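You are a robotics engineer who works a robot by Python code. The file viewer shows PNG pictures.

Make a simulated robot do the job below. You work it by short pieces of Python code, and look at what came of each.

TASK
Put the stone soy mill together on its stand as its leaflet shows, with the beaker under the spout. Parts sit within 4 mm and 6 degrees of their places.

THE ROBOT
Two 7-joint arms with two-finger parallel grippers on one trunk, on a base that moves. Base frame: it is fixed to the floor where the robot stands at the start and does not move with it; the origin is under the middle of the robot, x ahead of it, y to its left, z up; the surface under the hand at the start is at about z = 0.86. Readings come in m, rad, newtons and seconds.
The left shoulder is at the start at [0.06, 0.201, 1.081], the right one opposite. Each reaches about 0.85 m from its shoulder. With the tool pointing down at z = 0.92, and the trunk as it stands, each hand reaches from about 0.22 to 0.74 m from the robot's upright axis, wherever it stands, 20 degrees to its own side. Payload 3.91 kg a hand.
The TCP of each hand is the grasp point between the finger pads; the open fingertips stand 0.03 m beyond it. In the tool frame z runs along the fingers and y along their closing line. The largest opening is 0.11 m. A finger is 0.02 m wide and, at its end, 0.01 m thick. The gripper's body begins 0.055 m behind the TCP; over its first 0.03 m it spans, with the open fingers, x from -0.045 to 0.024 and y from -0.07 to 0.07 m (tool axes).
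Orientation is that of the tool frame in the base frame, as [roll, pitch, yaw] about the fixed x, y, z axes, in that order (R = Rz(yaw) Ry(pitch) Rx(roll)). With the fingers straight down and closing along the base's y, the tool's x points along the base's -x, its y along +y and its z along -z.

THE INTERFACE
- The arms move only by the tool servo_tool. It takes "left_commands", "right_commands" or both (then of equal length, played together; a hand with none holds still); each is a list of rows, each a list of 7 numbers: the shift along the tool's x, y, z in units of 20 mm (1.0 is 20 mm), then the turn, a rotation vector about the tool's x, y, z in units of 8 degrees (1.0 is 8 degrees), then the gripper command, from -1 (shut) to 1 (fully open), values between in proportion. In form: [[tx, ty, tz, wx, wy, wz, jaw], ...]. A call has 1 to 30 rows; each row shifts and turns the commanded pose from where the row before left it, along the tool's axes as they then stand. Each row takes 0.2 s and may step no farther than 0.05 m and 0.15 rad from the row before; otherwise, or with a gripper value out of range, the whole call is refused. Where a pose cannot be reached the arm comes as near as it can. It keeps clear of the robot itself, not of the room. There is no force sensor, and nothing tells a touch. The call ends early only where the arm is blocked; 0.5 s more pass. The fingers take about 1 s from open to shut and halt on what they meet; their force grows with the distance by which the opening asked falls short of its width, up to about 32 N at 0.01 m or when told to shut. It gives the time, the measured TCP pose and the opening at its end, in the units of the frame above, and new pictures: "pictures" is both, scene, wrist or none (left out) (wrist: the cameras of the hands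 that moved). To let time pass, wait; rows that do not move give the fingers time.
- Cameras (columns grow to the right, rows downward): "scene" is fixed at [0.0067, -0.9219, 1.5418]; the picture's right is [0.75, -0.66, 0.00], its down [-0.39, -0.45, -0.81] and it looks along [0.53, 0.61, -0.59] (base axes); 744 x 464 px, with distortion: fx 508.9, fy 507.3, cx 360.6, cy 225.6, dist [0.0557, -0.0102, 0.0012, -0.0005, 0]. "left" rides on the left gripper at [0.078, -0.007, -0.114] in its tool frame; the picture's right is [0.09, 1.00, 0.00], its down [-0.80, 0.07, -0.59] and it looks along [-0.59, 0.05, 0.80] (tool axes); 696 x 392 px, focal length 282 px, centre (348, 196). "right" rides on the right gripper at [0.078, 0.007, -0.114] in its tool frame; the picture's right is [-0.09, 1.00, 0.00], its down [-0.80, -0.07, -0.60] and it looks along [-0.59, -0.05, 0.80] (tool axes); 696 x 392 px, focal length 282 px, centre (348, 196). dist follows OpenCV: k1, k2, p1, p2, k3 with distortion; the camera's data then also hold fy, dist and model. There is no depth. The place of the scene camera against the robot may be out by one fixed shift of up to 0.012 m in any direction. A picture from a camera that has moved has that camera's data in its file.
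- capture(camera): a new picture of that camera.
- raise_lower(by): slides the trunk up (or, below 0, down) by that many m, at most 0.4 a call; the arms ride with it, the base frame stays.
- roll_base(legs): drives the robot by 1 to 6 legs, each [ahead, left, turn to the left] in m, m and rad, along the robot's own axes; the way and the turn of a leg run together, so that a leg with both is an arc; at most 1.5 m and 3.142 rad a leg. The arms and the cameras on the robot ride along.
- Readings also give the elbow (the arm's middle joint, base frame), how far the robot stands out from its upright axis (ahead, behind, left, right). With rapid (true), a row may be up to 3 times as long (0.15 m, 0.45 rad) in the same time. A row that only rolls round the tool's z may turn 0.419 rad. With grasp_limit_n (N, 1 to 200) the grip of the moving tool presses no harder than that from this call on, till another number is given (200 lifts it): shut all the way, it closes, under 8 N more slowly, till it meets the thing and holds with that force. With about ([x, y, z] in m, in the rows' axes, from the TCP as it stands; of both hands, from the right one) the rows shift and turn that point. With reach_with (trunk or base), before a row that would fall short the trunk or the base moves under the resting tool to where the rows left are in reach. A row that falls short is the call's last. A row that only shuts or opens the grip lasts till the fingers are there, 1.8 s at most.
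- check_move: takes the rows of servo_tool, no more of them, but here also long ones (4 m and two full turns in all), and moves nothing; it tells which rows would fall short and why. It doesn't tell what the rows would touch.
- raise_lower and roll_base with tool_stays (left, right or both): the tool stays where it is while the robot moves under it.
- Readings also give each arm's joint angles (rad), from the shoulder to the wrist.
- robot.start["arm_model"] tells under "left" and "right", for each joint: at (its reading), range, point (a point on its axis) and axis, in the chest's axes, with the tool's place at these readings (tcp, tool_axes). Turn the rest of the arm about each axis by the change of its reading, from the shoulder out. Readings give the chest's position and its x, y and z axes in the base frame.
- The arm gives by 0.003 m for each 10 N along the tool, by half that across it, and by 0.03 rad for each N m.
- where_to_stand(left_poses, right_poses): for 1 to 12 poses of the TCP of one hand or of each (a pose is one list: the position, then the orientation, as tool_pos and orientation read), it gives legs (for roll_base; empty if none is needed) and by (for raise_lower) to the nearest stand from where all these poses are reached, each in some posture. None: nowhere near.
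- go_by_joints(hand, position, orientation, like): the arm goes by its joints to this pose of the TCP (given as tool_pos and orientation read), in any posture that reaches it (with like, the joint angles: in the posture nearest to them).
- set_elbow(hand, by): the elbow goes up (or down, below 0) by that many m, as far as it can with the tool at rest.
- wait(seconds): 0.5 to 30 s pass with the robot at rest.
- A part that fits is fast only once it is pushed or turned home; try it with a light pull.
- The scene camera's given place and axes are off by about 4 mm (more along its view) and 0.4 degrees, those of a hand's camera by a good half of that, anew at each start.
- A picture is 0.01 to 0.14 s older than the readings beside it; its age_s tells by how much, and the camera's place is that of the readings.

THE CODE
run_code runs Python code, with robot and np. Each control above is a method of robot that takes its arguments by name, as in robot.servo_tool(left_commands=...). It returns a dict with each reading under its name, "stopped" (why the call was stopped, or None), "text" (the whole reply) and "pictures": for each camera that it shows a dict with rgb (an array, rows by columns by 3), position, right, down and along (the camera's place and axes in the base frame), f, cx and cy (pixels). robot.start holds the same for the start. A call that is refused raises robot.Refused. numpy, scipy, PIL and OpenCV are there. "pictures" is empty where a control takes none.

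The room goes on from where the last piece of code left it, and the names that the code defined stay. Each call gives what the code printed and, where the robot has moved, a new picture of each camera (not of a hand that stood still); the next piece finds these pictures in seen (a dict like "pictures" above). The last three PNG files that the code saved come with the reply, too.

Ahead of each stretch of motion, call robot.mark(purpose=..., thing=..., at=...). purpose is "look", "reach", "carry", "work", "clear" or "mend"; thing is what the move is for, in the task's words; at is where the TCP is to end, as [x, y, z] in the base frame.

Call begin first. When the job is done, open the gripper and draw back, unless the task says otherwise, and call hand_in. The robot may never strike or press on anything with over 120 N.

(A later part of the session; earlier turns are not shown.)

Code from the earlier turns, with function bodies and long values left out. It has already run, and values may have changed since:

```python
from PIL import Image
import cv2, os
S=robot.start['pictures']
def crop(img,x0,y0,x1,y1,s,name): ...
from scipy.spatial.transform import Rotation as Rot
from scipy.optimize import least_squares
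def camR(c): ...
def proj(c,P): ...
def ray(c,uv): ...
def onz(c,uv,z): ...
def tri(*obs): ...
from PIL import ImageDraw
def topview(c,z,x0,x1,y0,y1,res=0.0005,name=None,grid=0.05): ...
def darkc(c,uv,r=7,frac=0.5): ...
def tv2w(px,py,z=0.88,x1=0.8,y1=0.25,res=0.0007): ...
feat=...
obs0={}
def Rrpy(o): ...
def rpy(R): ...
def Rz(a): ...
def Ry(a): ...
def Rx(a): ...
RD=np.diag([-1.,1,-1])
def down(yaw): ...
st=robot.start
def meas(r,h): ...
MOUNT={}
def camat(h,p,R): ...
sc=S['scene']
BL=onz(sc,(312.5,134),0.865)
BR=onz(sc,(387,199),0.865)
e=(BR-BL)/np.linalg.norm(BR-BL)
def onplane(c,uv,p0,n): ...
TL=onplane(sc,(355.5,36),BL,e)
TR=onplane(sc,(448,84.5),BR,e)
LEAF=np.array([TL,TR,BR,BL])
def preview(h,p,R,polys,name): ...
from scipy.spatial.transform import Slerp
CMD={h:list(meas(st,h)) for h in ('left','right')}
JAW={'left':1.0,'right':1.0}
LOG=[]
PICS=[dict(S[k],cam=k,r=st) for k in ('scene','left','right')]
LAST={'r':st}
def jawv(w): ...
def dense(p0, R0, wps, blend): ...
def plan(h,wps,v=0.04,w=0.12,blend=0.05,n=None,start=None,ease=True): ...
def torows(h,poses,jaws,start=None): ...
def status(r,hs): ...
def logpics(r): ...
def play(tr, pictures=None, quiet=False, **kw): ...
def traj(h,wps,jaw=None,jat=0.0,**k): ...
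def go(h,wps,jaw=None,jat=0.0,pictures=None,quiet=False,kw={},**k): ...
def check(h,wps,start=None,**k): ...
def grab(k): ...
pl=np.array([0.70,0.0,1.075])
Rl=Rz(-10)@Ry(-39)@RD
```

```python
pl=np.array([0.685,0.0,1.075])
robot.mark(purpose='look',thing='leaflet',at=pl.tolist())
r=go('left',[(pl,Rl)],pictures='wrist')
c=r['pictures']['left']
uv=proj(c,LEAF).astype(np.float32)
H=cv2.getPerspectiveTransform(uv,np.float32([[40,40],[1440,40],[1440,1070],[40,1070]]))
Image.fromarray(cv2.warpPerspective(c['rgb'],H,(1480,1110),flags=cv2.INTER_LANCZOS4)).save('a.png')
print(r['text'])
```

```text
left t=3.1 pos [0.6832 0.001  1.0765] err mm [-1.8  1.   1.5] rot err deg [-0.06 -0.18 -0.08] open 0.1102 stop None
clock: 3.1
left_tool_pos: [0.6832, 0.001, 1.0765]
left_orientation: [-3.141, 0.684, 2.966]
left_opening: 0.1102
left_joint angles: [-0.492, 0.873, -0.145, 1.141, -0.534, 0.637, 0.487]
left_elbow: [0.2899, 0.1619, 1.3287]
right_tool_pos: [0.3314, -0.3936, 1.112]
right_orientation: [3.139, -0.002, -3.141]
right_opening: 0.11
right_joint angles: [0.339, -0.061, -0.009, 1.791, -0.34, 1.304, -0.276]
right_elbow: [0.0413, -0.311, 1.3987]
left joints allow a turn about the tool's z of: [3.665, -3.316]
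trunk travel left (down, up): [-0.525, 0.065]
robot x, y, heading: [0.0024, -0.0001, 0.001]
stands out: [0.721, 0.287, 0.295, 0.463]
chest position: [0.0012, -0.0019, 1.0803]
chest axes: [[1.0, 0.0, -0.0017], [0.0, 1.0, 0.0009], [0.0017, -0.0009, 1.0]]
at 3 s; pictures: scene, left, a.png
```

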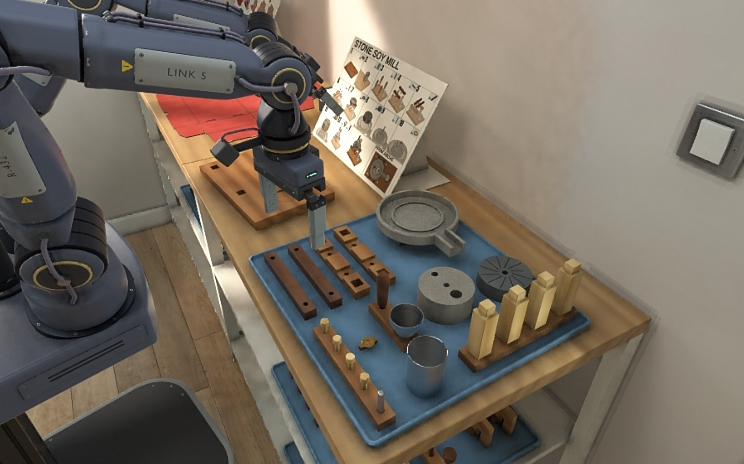

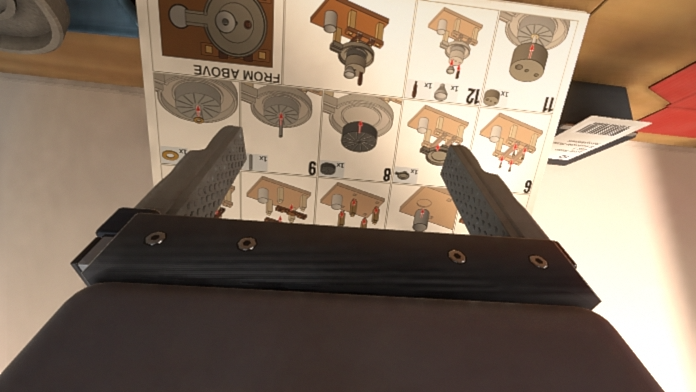

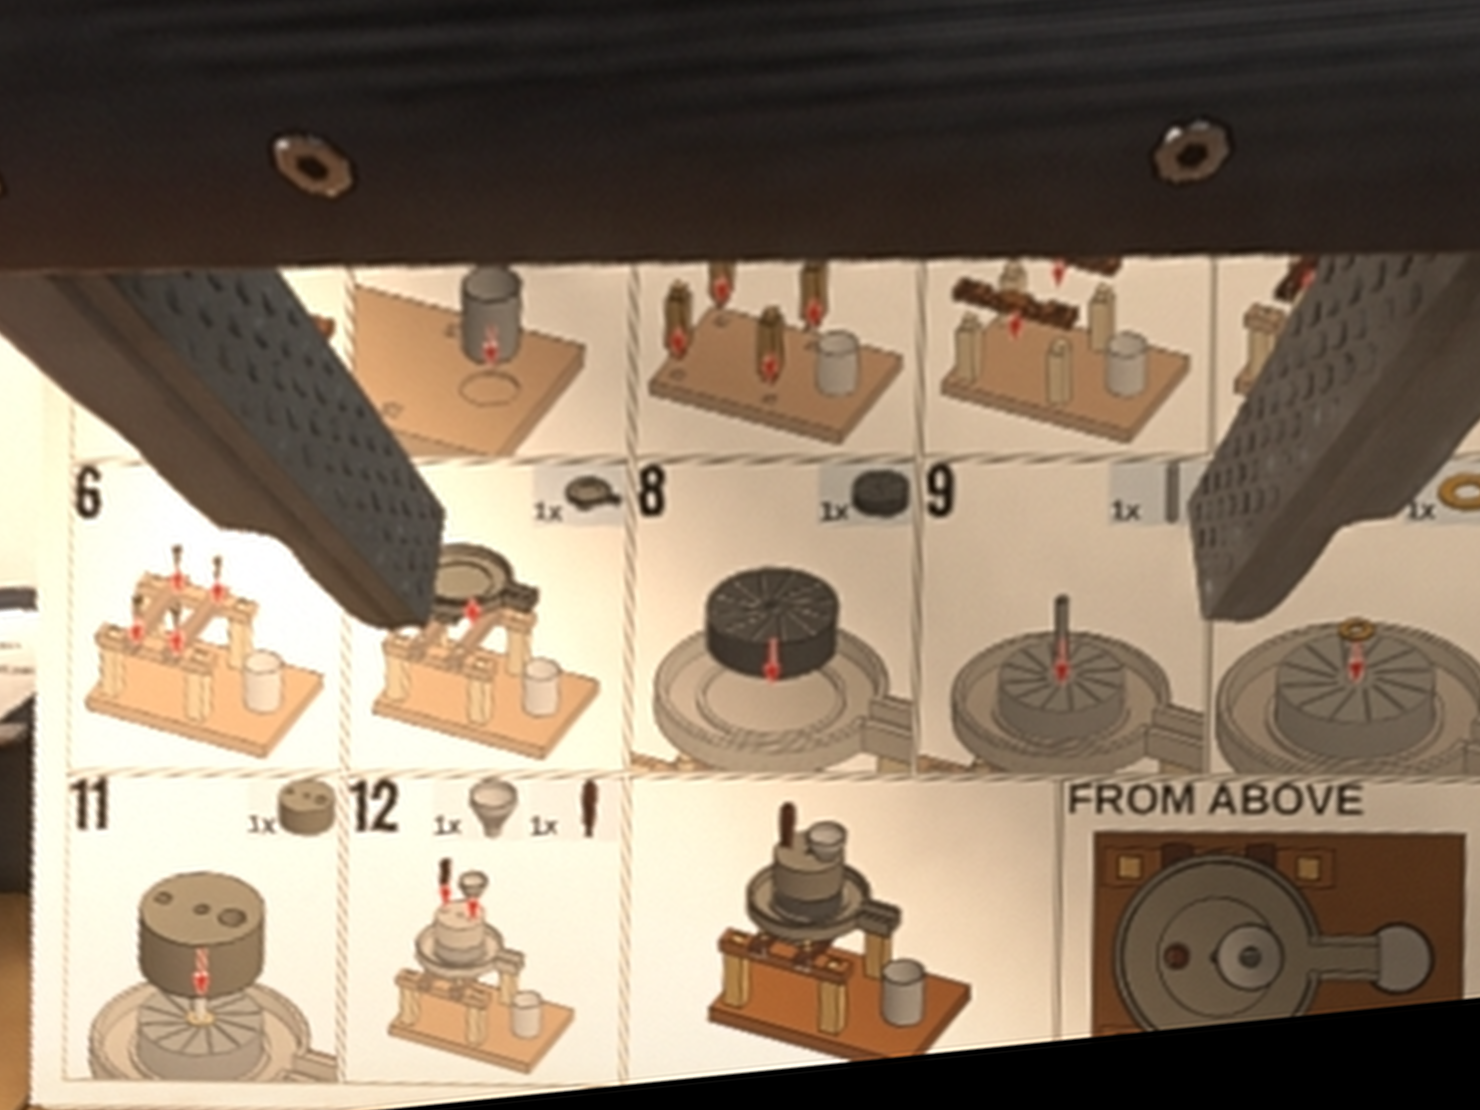

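```python
for c in PICS:
    if c['cam']!='scene':
        p,R=meas(c['r'],c['cam']); print(c['cam'],R.T@(c['position']-p),rpy(R.T@camR(c)))
for i in range(3):
    r=robot.capture(camera='right'); c=r['pictures']['right']; print(c['position'],c['along'],r.get('right_tool_pos'),r.keys())
for k,c in seen.items(): print(k,c['position'],c['along'])
def zoom(c,x0,y0,x1,y1,s,name,polys=(),pts=(),tick=10):
    im=Image.fromarray(c['rgb']).crop((x0,y0,x1,y1)).resize((int((x1-x0)*s),int((y1-y0)*s)),Image.BICUBIC); d=ImageDraw.Draw(im,'RGBA')
    f=lambda uv:((uv[0]+0.5-x0)*s,(uv[1]+0.5-y0)*s)
    for x in range(-(-x0//tick)*tick,x1,tick): a=f((x,0))[0]; d.line([(a,0),(a,6)],fill=(255,255,0)); d.text((a+1,6),str(x),fill=(255,255,0))
    for y in range(-(-y0//tick)*tick,y1,tick): a=f((0,y))[1]; d.line([(0,a),(6,a)],fill=(255,255,0)); d.text((7,a-4),str(y),fill=(255,255,0))
    for P in polys: d.line([f(u) for u in proj(c,np.array(P))],fill=(0,255,0,200),width=1)
    for P in pts:
        a,b=f(proj(c,np.array(P))); d.line([(a-5,b),(a+5,b)],fill=(255,0,0)); d.line([(a,b-5),(a,b+5)],fill=(255,0,0))
    im.save(name)
    ZM[name]=(x0,y0,s)
ZM={}
def zp(name,a,b):
    x0,y0,s=ZM[name]; return np.array([a/s+x0-0.5,b/s+y0-0.5])
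zoom(S['scene'],440,240,600,390,8,'a.png')
zoom(S['scene'],305,265,465,435,7,'b.png')
zoom(S['scene'],365,175,485,275,10,'c.png')
```

```text
left [ 0.0763 -0.0051 -0.1146] [-0.6384  0.0004  1.481 ]
right [ 0.0773  0.0076 -0.1145] [-0.6369 -0.0023  1.6589]
left [ 0.0763 -0.005  -0.1135] [-0.6363  0.0005  1.4829]
[ 0.2544 -0.3864  1.2268] [ 0.5898 -0.051  -0.806 ] None dict_keys(['stopped', 'text', 'taken', 'pictures'])
[ 0.2544 -0.3864  1.2268] [ 0.5898 -0.051  -0.806 ] None dict_keys(['stopped', 'text', 'taken', 'pictures'])
[ 0.2544 -0.3864  1.2268] [ 0.5898 -0.051  -0.806 ] None dict_keys(['stopped', 'text', 'taken', 'pictures'])
scene [ 0.0067 -0.9219  1.5418] [ 0.5294  0.6082 -0.5915]
right [ 0.2544 -0.3864  1.2268] [ 0.5898 -0.051  -0.806 ]
left [0.5535 0.019  1.1163] [ 0.9612 -0.1177 -0.2494]
at 3 s; pictures: a.png, b.png, c.png
```

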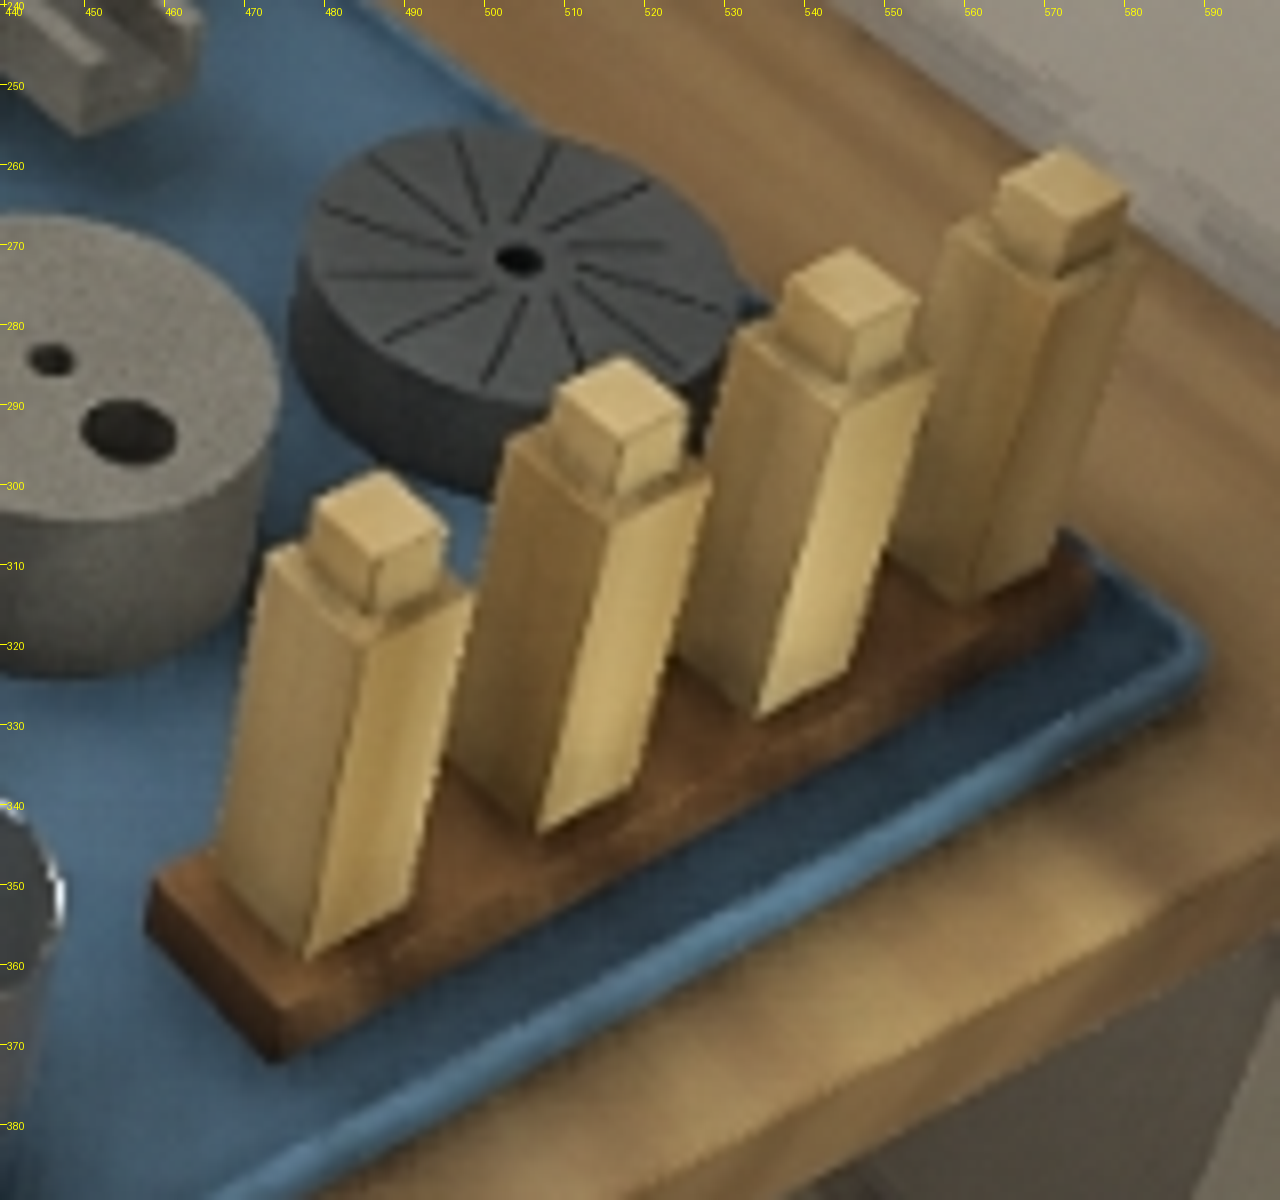

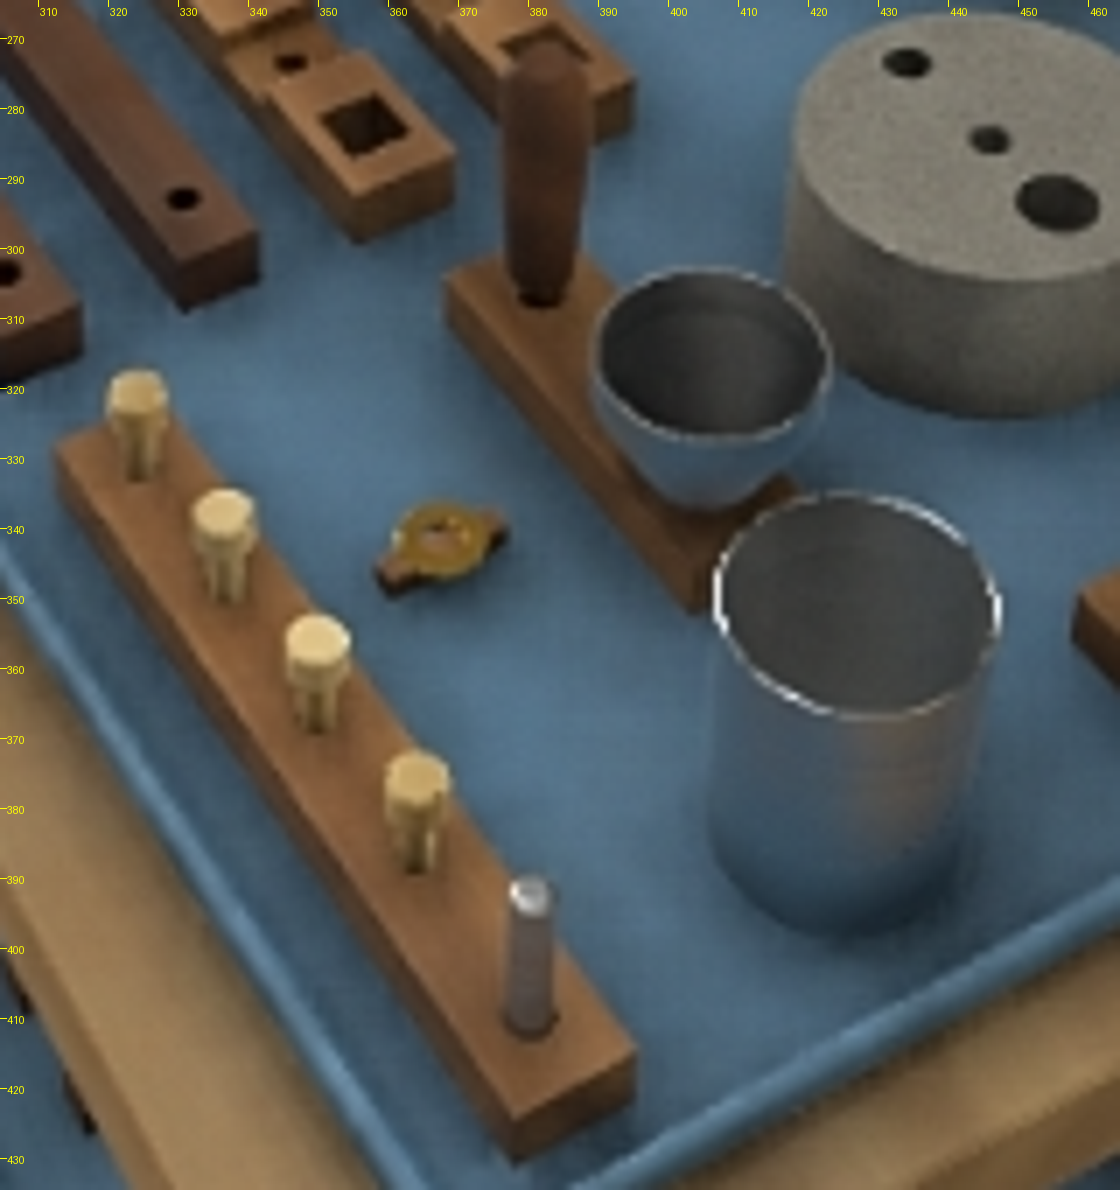

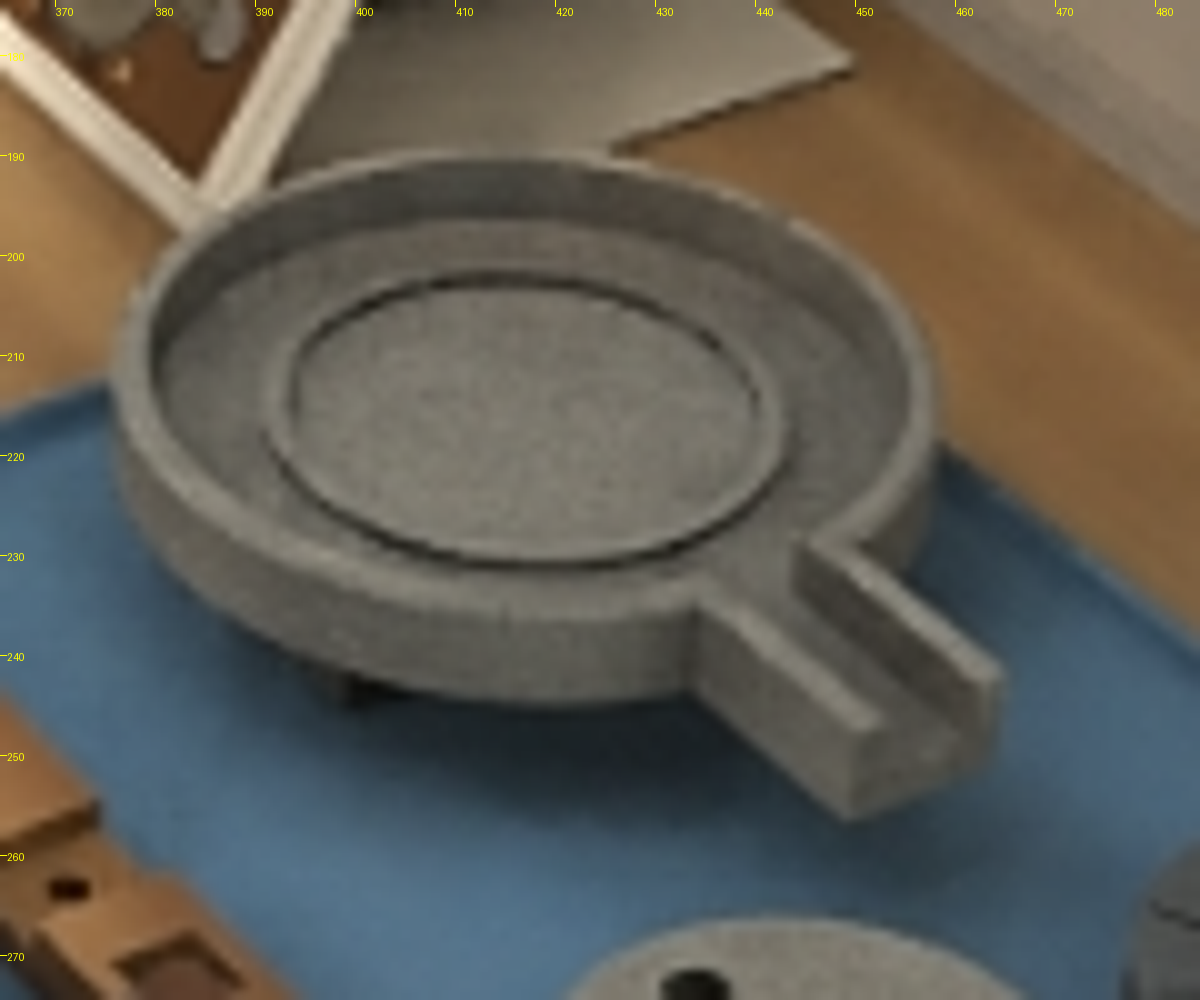

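```python
zoom(S['scene'],0,280,340,464,4,'a.png',tick=20)
for z in (0.1,0.15,0.2,0.25,0.3,0.35,0.4):
    print(z,[onz(sc,uv,z)[:2] for uv in [(50,438),(150,383),(192,395),(232,455)]])
print([onz(S['right'],uv,0.86) for uv in [(320,10),(500,37),(690,70)]])
print([onz(S['left'],uv,0.86) for uv in [(240,5),(400,60),(550,113)]])
for nm,p in dict(leg1=[0.515,-0.635,0.97],leg4=[0.695,-0.665,0.97],stone=[0.68,-0.56,0.91]).items():
    print(nm,robot.where_to_stand(right_poses=[p+list(rpy(down(-10)))])['text'])
```

```text
0.1 [array([-0.113 ,  0.3584]), array([0.1846, 0.3509]), array([0.267, 0.215]), array([ 0.2629, -0.0527])]
0.15 [array([-0.1088,  0.314 ]), array([0.1784, 0.3068]), array([0.258 , 0.1756]), array([ 0.254 , -0.0829])]
0.2 [array([-0.1047,  0.2696]), array([0.1722, 0.2627]), array([0.249 , 0.1362]), array([ 0.2451, -0.113 ])]
0.25 [array([-0.1005,  0.2252]), array([0.1661, 0.2185]), array([0.2399, 0.0968]), array([ 0.2362, -0.1432])]
0.3 [array([-0.0964,  0.1808]), array([0.1599, 0.1744]), array([0.2309, 0.0573]), array([ 0.2273, -0.1733])]
0.35 [array([-0.0922,  0.1364]), array([0.1537, 0.1302]), array([0.2219, 0.0179]), array([ 0.2184, -0.2034])]
0.4 [array([-0.0881,  0.092 ]), array([0.1476, 0.0861]), array([ 0.2129, -0.0215]), array([ 0.2096, -0.2336])]
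[array([ 0.2705, -0.4181,  0.86  ]), array([ 0.3139, -0.2174,  0.86  ]), array([0.3701, 0.0207, 0.86  ])]
[array([ 0.3292, -0.1478,  0.86  ]), array([0.3715, 0.0539, 0.86  ]), array([0.4223, 0.2875, 0.86  ])]
leg1 legs: [[0.0, -0.225, 0.0]]
by: 0.0
leg4 legs: [[0.0, -0.3, 0.0], [0.0, 0.0, 1.047]]
by: 0.0
stone legs: [[0.0, -0.3, 0.0], [0.0, 0.0, 1.047]]
by: 0.0
at 3 s; pictures: scene, a.png
```

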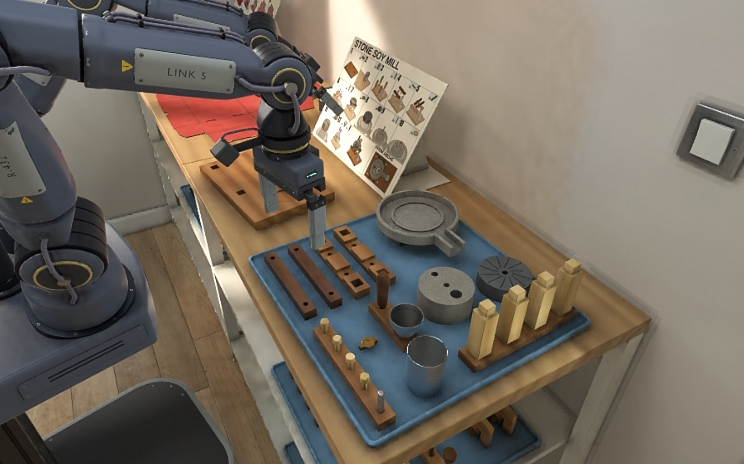

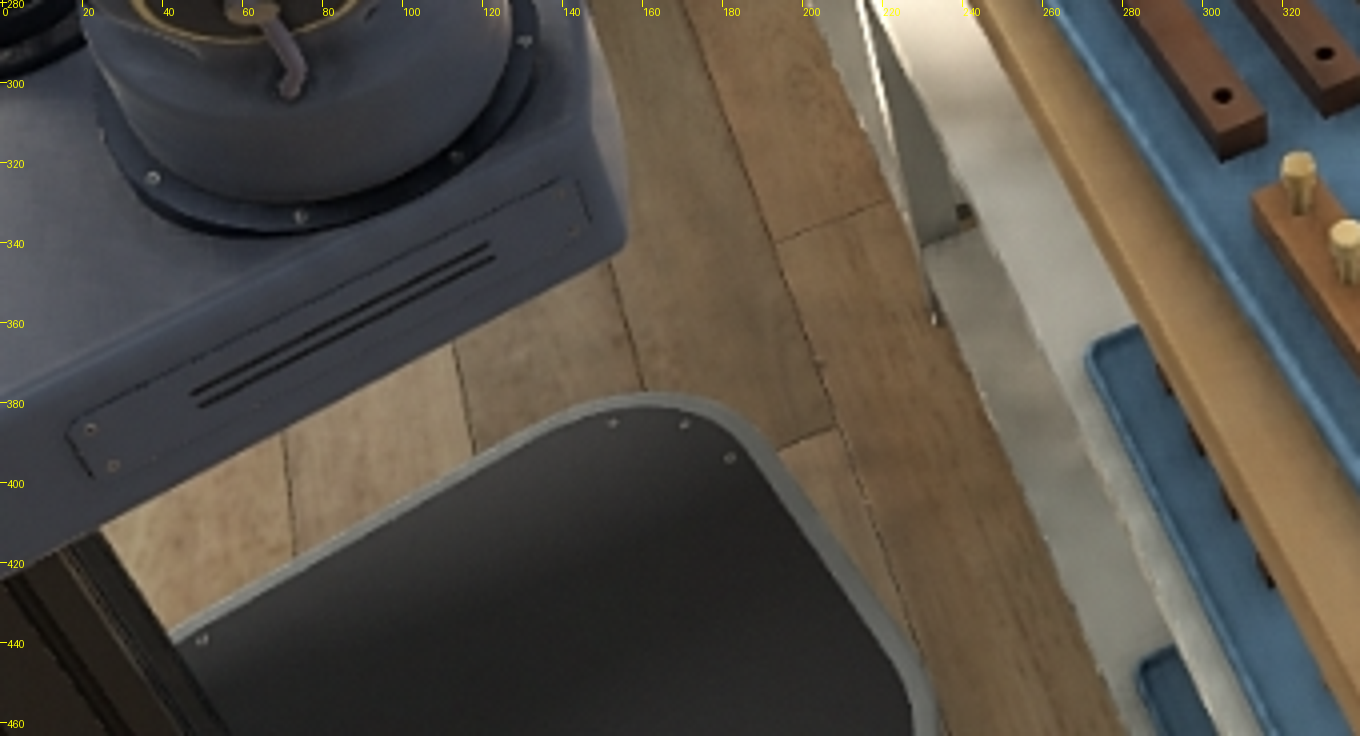

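```python
zoom(S['right'],110,20,370,240,5.5,'a.png')
zoom(S['right'],330,60,696,250,4.2,'b.png')
zoom(S['scene'],245,215,405,325,9,'c.png')
```

```text
at 3 s; pictures: a.png, b.png, c.png
```

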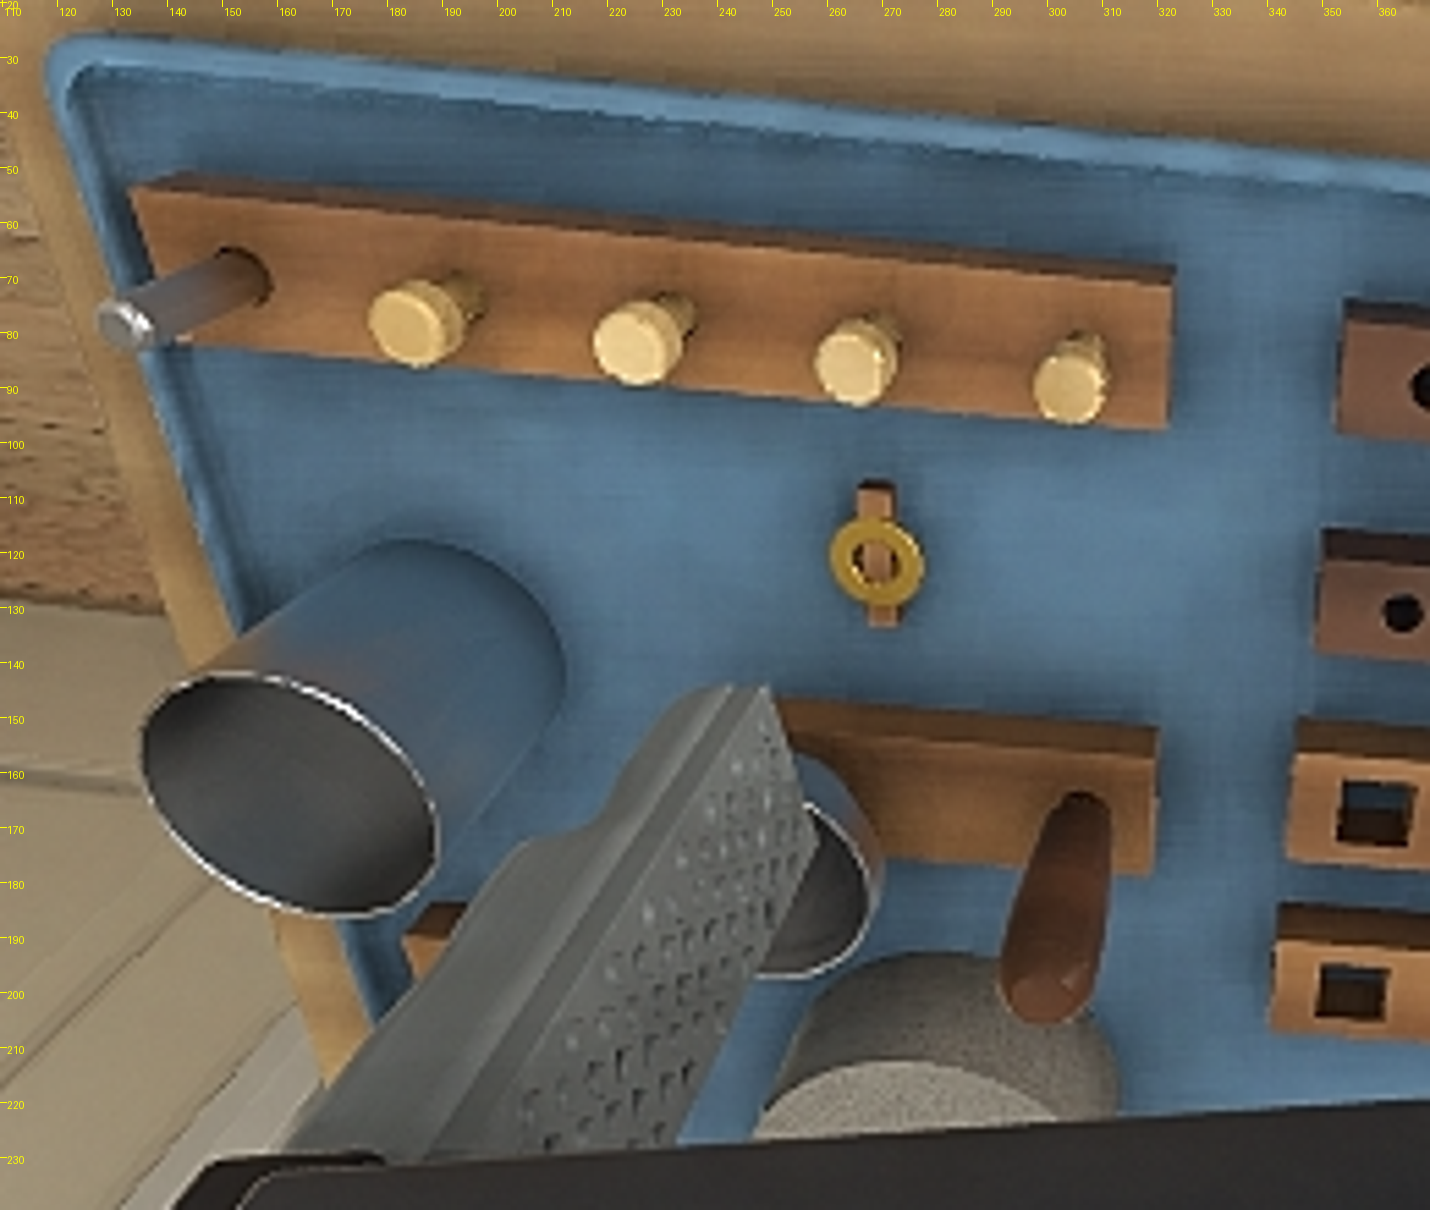

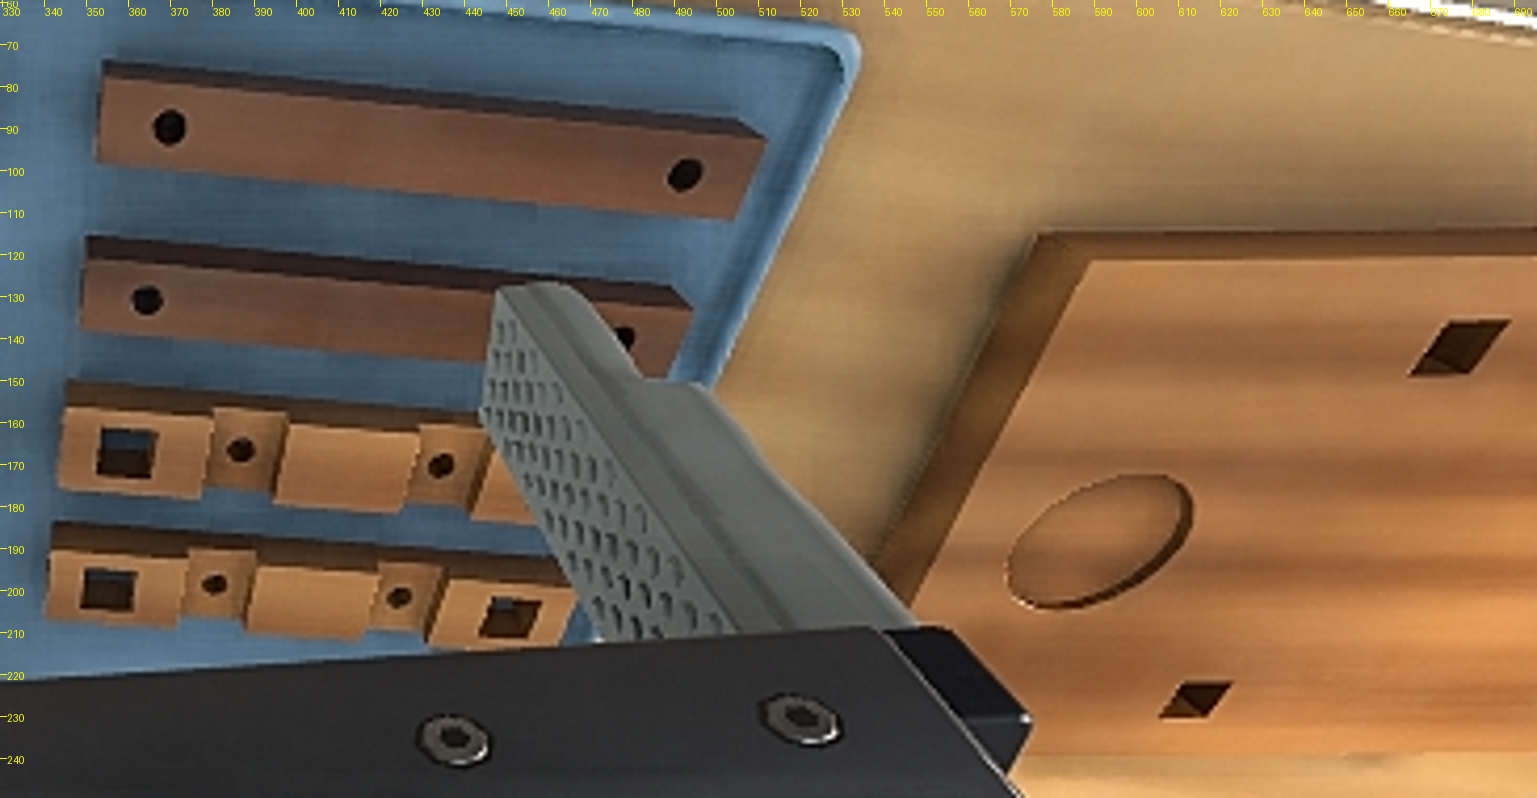

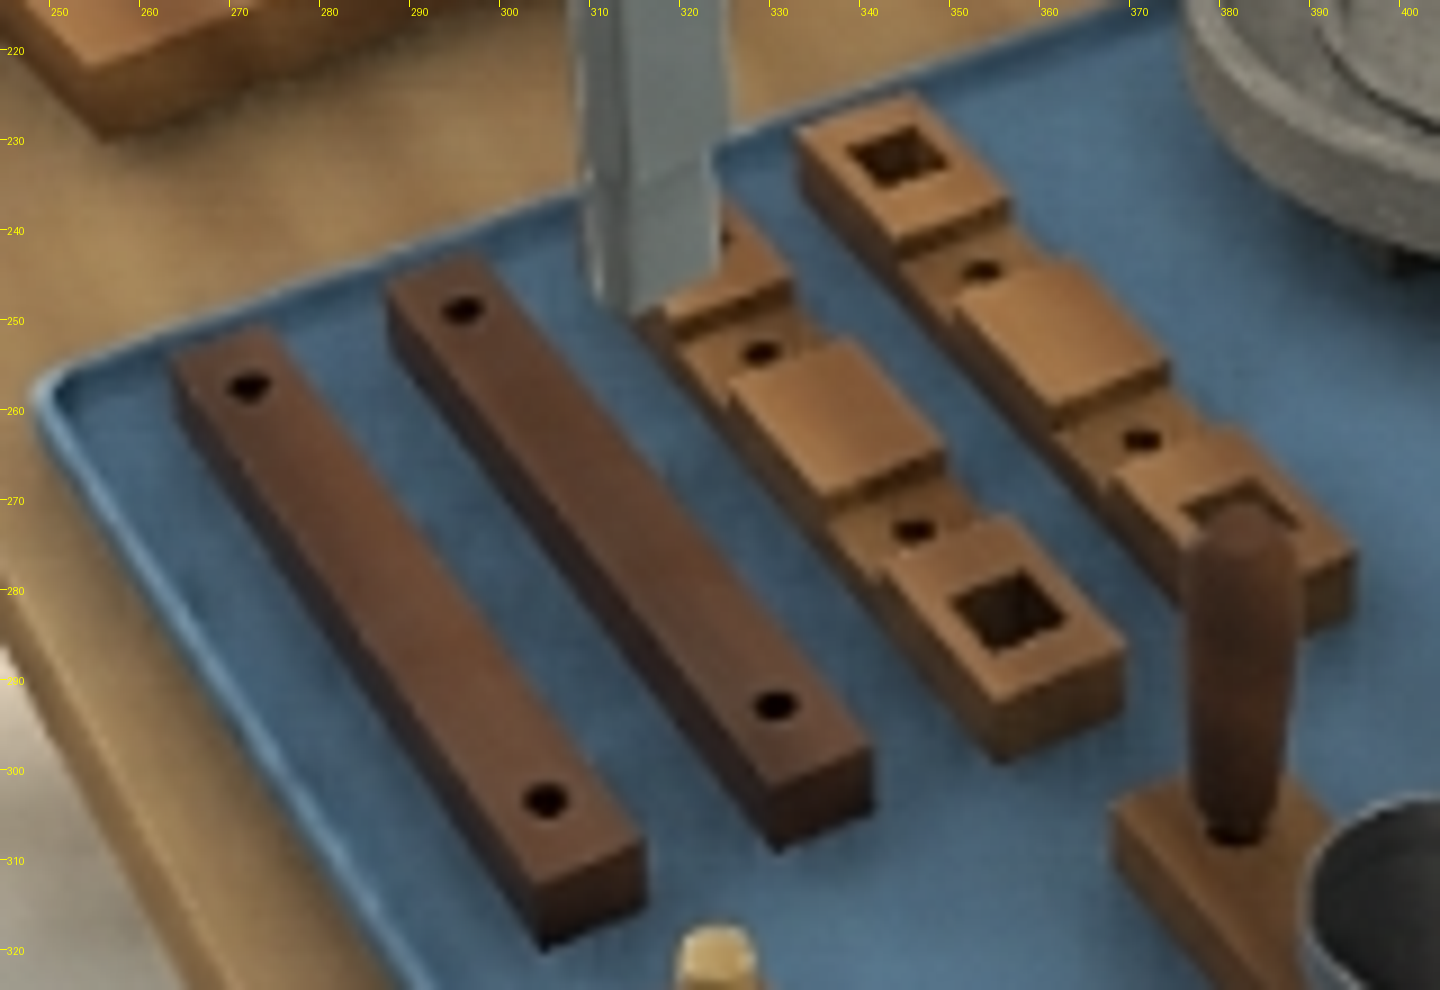

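```python
A=lambda a,b:zp('a.png',a,b);B=lambda a,b:zp('b.png',a,b);C=lambda a,b:zp('c.png',a,b)
sb=lambda a,b:np.array([a/7+305-.5,b/7+265-.5]); sa=lambda a,b:np.array([a/8+440-.5,b/8+240-.5])
lc=lambda a,b:np.array([a/2.7-.5,b/2.7-.5])
OBS={}
idx={'scene':0,'left':1,'right':2}
for k,o in obs0.items(): OBS[k]={idx[a]:b for a,b in o.items()}
OBS['bm1pL'][0]=C(762,353);OBS['bm1pR'][0]=C(914,531);OBS['bm2pL'][0]=C(982,271);OBS['bm2pR'][0]=C(1141,440)
OBS['bm1sR']={0:C(1008,612),2:B(126,453),1:lc(169,277)}
OBS['bm2sL']={0:C(897,158),2:B(510,618)}
OBS['bdNR']={0:C(88,66),2:B(1090,261),1:lc(765,243)}
OBS['peg1']={0:sb(137,392),2:A(1068,391)}
OBS['peg2']={0:sb(223,512),2:A(852,370)}
OBS['peg3']={0:sb(317,639),2:A(633,348)}
OBS['peg4']={0:sb(417,776),2:A(410,326)}
OBS['pin']={0:sb(530,894),2:A(122,324)}
OBS['washer']={0:sb(440,537),2:A(877,562)}
OBS['pbar1']={0:sb(512,1120),2:A(131,188)}
OBS['pbar2']={0:sb(56,450),2:A(1172,286)}
OBS['hbar1']={0:sb(445,275),2:A(1158,759)}
OBS['stoneC']={0:sa(520,260),1:lc(48,604)}
OBS['runH']={0:sb(907,63),1:lc(23,469)}
CAL={k:np.zeros(6) for k in ('scene','left','right')}
def adj(c,d):
    R=camR(c); R2=R@Rot.from_rotvec(d[3:]).as_matrix()
    return dict(c,position=c['position']+R@d[:3],right=R2[:,0],down=R2[:,1],along=R2[:,2])
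def V(i):
    c=PICS[i] if isinstance(i,(int,np.integer)) else i
    return adj(c,CAL[c['cam']])
PRI={'scene':np.r_[[0.008]*3,[0.007]*3],'left':np.r_[[0.002]*3,[0.004]*3],'right':np.r_[[0.002]*3,[0.004]*3]}
def bundle(extra=None,jit=(0.0004,0.001),show=True):
    names=[k for k,o in OBS.items() if len(o)>1]; views=sorted({i for k in names for i in OBS[k] if PICS[i]['cam']!='scene'})
    P0=np.array([tri(*[(V(i),uv) for i,uv in OBS[k].items()])[0] for k in names])
    ck=list(CAL); js=np.r_[[jit[0]]*3,[jit[1]]*3]
    allv=sorted({i for k in names for i in OBS[k]})
    byv={i:([n for n,k in enumerate(names) if i in OBS[k]],np.array([OBS[k][i] for k in names if i in OBS[k]])) for i in allv}
    def un(x): return {k:x[6*j:6*j+6] for j,k in enumerate(ck)},{i:x[18+6*j:24+6*j] for j,i in enumerate(views)},x[18+6*len(views):].reshape(-1,3)
    def f(x):
        cal,J,P=un(x); res=[]
        for i,(ii,uv) in byv.items():
            c=adj(PICS[i],cal[PICS[i]['cam']]+J.get(i,0)); res.append(((proj(c,P[ii])-uv)/0.35).ravel())
        res+=[cal[k]/PRI[k] for k in ck]+[J[i]/js for i in views]
        if extra: res.append(np.array(extra(dict(zip(names,P)))))
        return np.concatenate(res)
    x0=np.r_[np.concatenate([CAL[k] for k in ck]),np.zeros(6*len(views)),P0.ravel()]
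    s=least_squares(f,x0,loss='soft_l1',x_scale=0.001); cal,J,P=un(s.x); CAL.update({k:v.copy() for k,v in cal.items()})
    PT.update(dict(zip(names,P)))
    sd=np.sqrt(np.diag(np.linalg.inv(s.jac.T@s.jac)))
    for j,k in enumerate(ck): print(k,(cal[k][:3]*1e3).round(1),np.degrees(cal[k][3:]).round(2),'sd',(sd[6*j:6*j+3]*1e3).round(1),np.degrees(sd[6*j+3:6*j+6]).round(2))
    for i in views: print(' view',i,(J[i][:3]*1e3).round(1),np.degrees(J[i][3:]).round(2))
    if show:
        for k,p in zip(names,P): print(k,p,{i:(proj(adj(PICS[i],cal[PICS[i]['cam']]+J.get(i,0)),p)-uv).round(1).tolist() for i,uv in OBS[k].items()})
PT={}
def ex(P):
    o=[]
    for g in (['bar1L','bar1R','bar2L','bar2R'],['hNR','hNL','hFR','bdNR'],['peg1','peg2','peg3','peg4'],['bm1pL','bm1pR','bm2pL','bm2pR']):
        z=np.array([P[k][2] for k in g]); o+=list((z-z.mean())/0.0003)
    return o
bundle(ex)
for a,b in [('bar1L','bar1R'),('bar2L','bar2R'),('hNR','hNL'),('hNR','hFR'),('bm1pL','bm1pR'),('peg1','peg4')]:
    d=PT[a]-PT[b]; print(a,b,np.linalg.norm(d),np.degrees(np.arctan2(d[1],d[0])))
```

```text
scene [-1.1  4.7 -4. ] [-0.17 -0.11  0.16] sd [3.6 4.3 5.9] [0.22 0.17 0.19]
left [-0.4 -0.5  2.2] [0.01 0.17 0.05] sd [1.9 1.8 2.6] [0.18 0.21 0.15]
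right [ 0.6  0.7 -2.1] [-0.14  0.02 -0.02] sd [1.9 1.8 2.6] [0.2  0.16 0.15]
 view 1 [-0.  -0.   0.1] [0.   0.01 0.  ]
 view 2 [ 0.   0.  -0.1] [-0.01  0.   -0.  ]
bar1L [ 0.379  -0.221   0.8866] {0: [-0.0, -0.1], 2: [-0.0, -0.1], 1: [-0.0, 0.1]}
bar1R [ 0.3529 -0.3682  0.8867] {0: [-0.0, -0.0], 2: [-0.1, 0.0], 1: [0.0, -0.0]}
bar2L [ 0.4302 -0.2301  0.8866] {0: [-0.1, -0.0], 1: [-0.0, 0.0]}
bar2R [ 0.4038 -0.3772  0.8867] {0: [0.0, -0.1], 2: [-0.1, -0.1], 1: [0.0, 0.0]}
bm1pL [ 0.4772 -0.279   0.8785] {0: [0.0, 0.1], 2: [0.1, 0.1], 1: [0.0, -0.1]}
bm1pR [ 0.465  -0.3478  0.8784] {0: [0.1, -0.0], 2: [0.0, 0.0], 1: [0.0, -0.1]}
bm2pL [ 0.534  -0.2889  0.8784] {0: [-0.0, 0.1], 2: [0.1, 0.1], 1: [-0.1, -0.0]}
bm2pR [ 0.5217 -0.3577  0.8784] {0: [0.0, -0.0], 2: [0.0, 0.0], 1: [0.0, -0.1]}
hNR [0.4552 0.032  0.8879] {0: [-0.4, 0.0], 2: [-0.2, -0.0], 1: [0.1, 0.1]}
hNL [0.4687 0.1801 0.8879] {0: [0.4, -0.2], 1: [0.1, -0.2]}
hFR [0.6036 0.0202 0.8879] {2: [-0.0, 0.0], 1: [0.0, -0.0]}
bm1sR [ 0.4577 -0.3871  0.8865] {0: [0.0, -0.0], 2: [-0.0, 0.1], 1: [0.0, -0.1]}
bm2sL [ 0.5411 -0.2497  0.8856] {0: [0.0, -0.0], 2: [-0.0, -0.0]}
bdNR [ 0.4154 -0.095   0.8879] {0: [-0.0, 0.3], 2: [0.2, -0.1], 1: [-0.2, 0.3]}
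peg1 [ 0.3402 -0.4419  0.9111] {0: [0.1, -0.0], 2: [0.0, -0.1]}
peg2 [ 0.3325 -0.4838  0.9111] {0: [0.0, -0.1], 2: [-0.0, -0.1]}
peg3 [ 0.3249 -0.5256  0.9111] {0: [-0.2, 0.1], 2: [-0.0, 0.1]}
peg4 [ 0.3172 -0.5674  0.9111] {0: [-0.3, 0.3], 2: [0.0, 0.3]}
pin [ 0.309  -0.6119  0.9259] {0: [0.1, -0.0], 2: [0.0, -0.1]}
washer [ 0.3846 -0.5     0.8767] {0: [0.0, -0.0], 2: [0.0, -0.0]}
pbar1 [ 0.2917 -0.627   0.8843] {0: [0.4, -0.2], 2: [0.0, -0.3]}
pbar2 [ 0.329  -0.4215  0.8822] {0: [-0.1, 0.1], 2: [-0.0, 0.1]}
hbar1 [ 0.4391 -0.4405  0.8832] {0: [-0.0, 0.0], 2: [-0.0, 0.0]}
stoneC [ 0.678  -0.5578  0.8982] {0: [-0.0, 0.0], 1: [-0.0, 0.0]}
runH [ 0.5591 -0.4868  0.9163] {0: [-0.0, 0.0], 1: [-0.0, 0.0]}
bar1L bar1R 0.14951270748760992 79.96870861335867
bar2L bar2R 0.1494310804432414 79.8497741144647
hNR hNL 0.1487628003532214 -95.22232716422822
hNR hFR 0.14894145298884284 175.48912765517542
bm1pL bm1pR 0.06983656490874819 79.8760540784745
peg1 peg4 0.1276752975618886 79.61224614440563
at 3 s; pictures: none, as the robot has not moved
```

```python
from scipy import ndimage as ni
def hull_mask(c,boxes,pad=2):
    m=np.zeros(c['rgb'].shape[:2],np.uint8)
    for P in boxes:
        q=(P-c['position'])@camR(c)
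        if (q[:,2]<=0.002).any(): continue
        cv2.fillConvexPoly(m,cv2.convexHull(np.round(proj(c,P)).astype(np.int32)),1)
    return cv2.dilate(m,np.ones((2*pad+1,2*pad+1),np.uint8)) if pad else m
def boxpts(x0,x1,y0,y1,z0,z1): return np.array([[x,y,z] for x in (x0,x1) for y in (y0,y1) for z in (z0,z1)])
NOM={'left':np.array([0.078,-0.007,-0.114]),'right':np.array([0.078,0.007,-0.114])}
NOMR={'left':MOUNT['left'][1],'right':MOUNT['right'][1]}
def gmask(c):
    if c['cam']=='scene': return np.zeros(c['rgb'].shape[:2],np.uint8)
    h=c['cam']; p,R=meas(c['r'],h); w=c['r'][h+'_opening']/2
    bx=[boxpts(-0.011,0.011,s*w,s*(w+0.012),-0.01,0.031) for s in (1,-1)]+[boxpts(-0.013,0.013,s*w,s*(w+0.022),-0.06,-0.002) for s in (1,-1)]+[boxpts(-0.045,0.025,-0.075,0.075,-0.08,-0.054)]
    m=hull_mask(c,[p+b@R.T for b in bx],3); m[260:]=1
    return m
def seg(a,b,n=12,trim=0.12):
    t=np.linspace(trim,1-trim,n)[:,None]; return np.array(a,float)*(1-t)+np.array(b,float)*t
def circ(cx,cy,z,r,a0=0,a1=360,n=48):
    a=np.radians(np.linspace(a0,a1,n,endpoint=(a1-a0<360))); return np.c_[cx+r*np.cos(a),cy+r*np.sin(a),np.full(n,z)]
def neararc(c,cx,cy,z,r,half=75,n=24,far=False):
    a=np.degrees(np.arctan2(c['position'][1]-cy,c['position'][0]-cx))+(180 if far else 0); return circ(cx,cy,z,r,a-half,a+half,n)
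def sil(c,cx,cy,z0,z1,r,n=10):
    d=c['position'][:2]-[cx,cy]; a=np.arctan2(d[1],d[0]); b=np.arccos(min(1,r/np.linalg.norm(d)))
    return [seg([cx+r*np.cos(a+s*b),cy+r*np.sin(a+s*b),z0],[cx+r*np.cos(a+s*b),cy+r*np.sin(a+s*b),z1],n) for s in (1,-1)]
def rect(cx,cy,z,lx,ly,yaw,n=8,trim=0.15):
    R=Rz(yaw); c=np.array([cx,cy,z]); P=[c+R@[a*lx/2,b*ly/2,0] for a,b in ((-1,-1),(-1,1),(1,1),(1,-1))]
    return [seg(P[i],P[(i+1)%4],n,trim) for i in range(4)]  # near, left, far, right
def findedges(c,curves,r,mask,thr=4):
    img=c['rgb'].astype(np.float32); H,W=img.shape[:2]; out=[]
    UV=[];T=[]
    for P in curves:
        uv=proj(c,P); t=np.gradient(uv,axis=0); UV.append(uv);T.append(t/(np.linalg.norm(t,axis=1,keepdims=True)+1e-12))
    uv=np.concatenate(UV);t=np.concatenate(T); n=np.c_[-t[:,1],t[:,0]]
    s=np.arange(-r-1.5,r+1.51,0.25); prof=0
    for o in (-0.8,0,0.8):
        q=(uv[:,None]+s[None,:,None]*n[:,None]+o*t[:,None]).astype(np.float32)
        prof=prof+cv2.remap(img,q[...,0],q[...,1],cv2.INTER_CUBIC)/3
    g=np.linalg.norm(ni.gaussian_filter1d(prof,2.0,axis=1,order=1),axis=2)*4
    gw=g*np.exp(-0.5*(s/(r*0.9))**2)[None]; ispk=np.zeros_like(g,bool); ispk[:,1:-1]=(g[:,1:-1]>=g[:,:-2])&(g[:,1:-1]>g[:,2:]); ispk[:,np.abs(s)>r]=False
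    k=np.argmax(gw*ispk,1); i=np.arange(len(k)); ok=ispk[i,k]&(g[i,k]>thr); k=np.clip(k,1,len(s)-2)
    a,b,cc=g[i,k-1],g[i,k],g[i,k+1]; off=s[k]+0.25*0.5*(a-cc)/np.minimum(a-2*b+cc,-1e-6)
    ok&=(uv[:,0]>3)&(uv[:,0]<W-4)&(uv[:,1]>3)&(uv[:,1]<H-4)
    ii=np.clip(np.round(uv).astype(int),0,[W-1,H-1]); ok&=mask[ii[:,1],ii[:,0]]==0
    return uv+np.where(ok,off,0)[:,None]*n,n,ok,np.minimum(1,b/15)
def efit(model,x,free,views,rs=(4,3,2,1.5),prior=None,name=None,s=None,masks=None,quiet=False):
    x=dict(x); cams=[V(v) if not isinstance(v,dict) or 'fixed' not in v else v for v in views]; free=free.split()
    ms=[gmask(c) for c in cams]
    if masks: ms=[m|masks(c) for m,c in zip(ms,cams)]
    x00=dict(x); sca=np.array([1.0 if k.startswith(('yaw','ang')) else 0.001 for k in free])
    for r in rs:
        E=[findedges(c,model(x,c),r,m) for c,m in zip(cams,ms)]
        def f(v,raw=False):
            y=dict(x,**{k:x[k]+a*b for k,a,b in zip(free,v,sca)}); o=[]
            for c,(e,n,ok,w) in zip(cams,E):
                d=((proj(c,np.concatenate(model(y,c)))-e)*n).sum(1); o.append(d[ok] if raw else (d*w)[ok]/0.3)
            if raw: return o
            o.append(v*0.01)
            if prior: o.append(np.array([(y[k]-x00[k])/sd for k,sd in prior.items()]))
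            return np.concatenate(o)
        so=least_squares(f,np.zeros(len(free)),loss='cauchy' if r<3 else 'soft_l1',diff_step=None); res=f(so.x,True)
        x.update({k:x[k]+a*b for k,a,b in zip(free,so.x,sca)})
    sd=np.sqrt(np.abs(np.diag(np.linalg.pinv(so.jac.T@so.jac))))
    if not quiet: print(' '.join('%s=%.4f(%.2f)'%(k,x[k],q) for k,q in zip(free,sd)),'| n',[len(a) for a in res],'mad',[round(float(np.median(np.abs(a))),2) if len(a) else None for a in res])
    if name: overlay(cams,lambda c:model(x,c),name,E)
    return x
def overlay(cams,fn,name,E=None,size=760,pad=14):
    ims=[]
    for j,c in enumerate(cams):
        cur=fn(c); uv=proj(c,np.concatenate(cur)); H,W=c['rgb'].shape[:2]
        x0,y0=np.maximum(uv.min(0)-pad,0).astype(int); x1,y1=np.minimum(uv.max(0)+pad,[W,H]).astype(int)
        if x1<=x0+2 or y1<=y0+2: continue
        s=min((size if len(cams)>1 else 1300)/(x1-x0),(size if len(cams)>1 else 950)/(y1-y0),12)
        im=Image.fromarray(c['rgb']).crop((x0,y0,x1,y1)).resize((int((x1-x0)*s),int((y1-y0)*s)),Image.BICUBIC); d=ImageDraw.Draw(im,'RGBA')
        f=lambda u:((u[0]+0.5-x0)*s,(u[1]+0.5-y0)*s)
        for P in cur: d.line([f(u) for u in proj(c,P)],fill=(0,255,0,190),width=1)
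        if E:
            for e in E[j][0][E[j][2]]: a,b=f(e); d.ellipse([a-1,b-1,a+1,b+1],fill=(255,0,0,255))
        ims.append(im)
    cols=min(2,len(ims)); rows=[ims[i:i+cols] for i in range(0,len(ims),cols)]
    o=Image.new('RGB',(max(sum(i.width for i in r) for r in rows),sum(max(i.height for i in r) for r in rows))); b=0
    for r in rows:
        a=0
        for i in r: o.paste(i,(a,b)); a+=i.width
        b+=max(i.height for i in r)
    o.save(name)
def m_beaker(x,c):
    return [circ(x['x'],x['y'],x['z1'],x['r']-0.0005),neararc(c,x['x'],x['y'],x['z0'],x['rb'],65)]+sil(c,x['x'],x['y'],x['z0'],x['z1'],x['rb'])
print(tri((V(0),sb(857,604)),(V(2),np.array([290/5.5+110-.5,795/5.5+20-.5]))))
P=tri((V(0),sb(857,604)),(V(2),np.array([290/5.5+110-.5,795/5.5+20-.5])))[0]
BK=efit(m_beaker,dict(x=P[0],y=P[1],z1=P[2],z0=0.865,r=0.028,rb=0.028),'x y z1 z0 r rb',[0,2],name='a.png')
def m_cyl(x,c):
    return [circ(x['x'],x['y'],x['z1'],x['r']),neararc(c,x['x'],x['y'],x['z0'],x['r'],65)]+sil(c,x['x'],x['y'],x['z0'],x['z1'],x['r'])
LS=efit(m_cyl,dict(x=0.678,y=-0.558,z1=0.898,z0=0.865,r=0.048),'x y z1 z0 r',[0,1],name='b.png')
P=onz(V(0),sb(990,140),0.9163)
RS=efit(m_cyl,dict(x=P[0],y=P[1],z1=0.9163,z0=0.865,r=0.048),'x y z1 z0 r',[0,1,2],name='c.png')
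```

```text
(array([ 0.3994, -0.6144,  0.944 ]), [[-0.2, 0.2], [0.0, 0.3]])
x=0.4000(0.12) y=-0.6146(0.09) z1=0.9446(0.14) z0=0.8694(0.32) r=0.0288(0.08) rb=0.0286(0.16) | n [91, 78] mad [0.23, 0.14]
x=0.6777(0.35) y=-0.5581(0.20) z1=0.8984(0.29) z0=0.8671(0.30) r=0.0496(0.11) | n [89, 15] mad [0.13, 0.1]
x=0.5535(0.11) y=-0.5204(0.09) z1=0.9162(0.13) z0=0.8666(0.17) r=0.0498(0.08) | n [92, 46, 35] mad [0.1, 0.13, 0.18]
at 3 s; pictures: a.png, b.png, c.png
```

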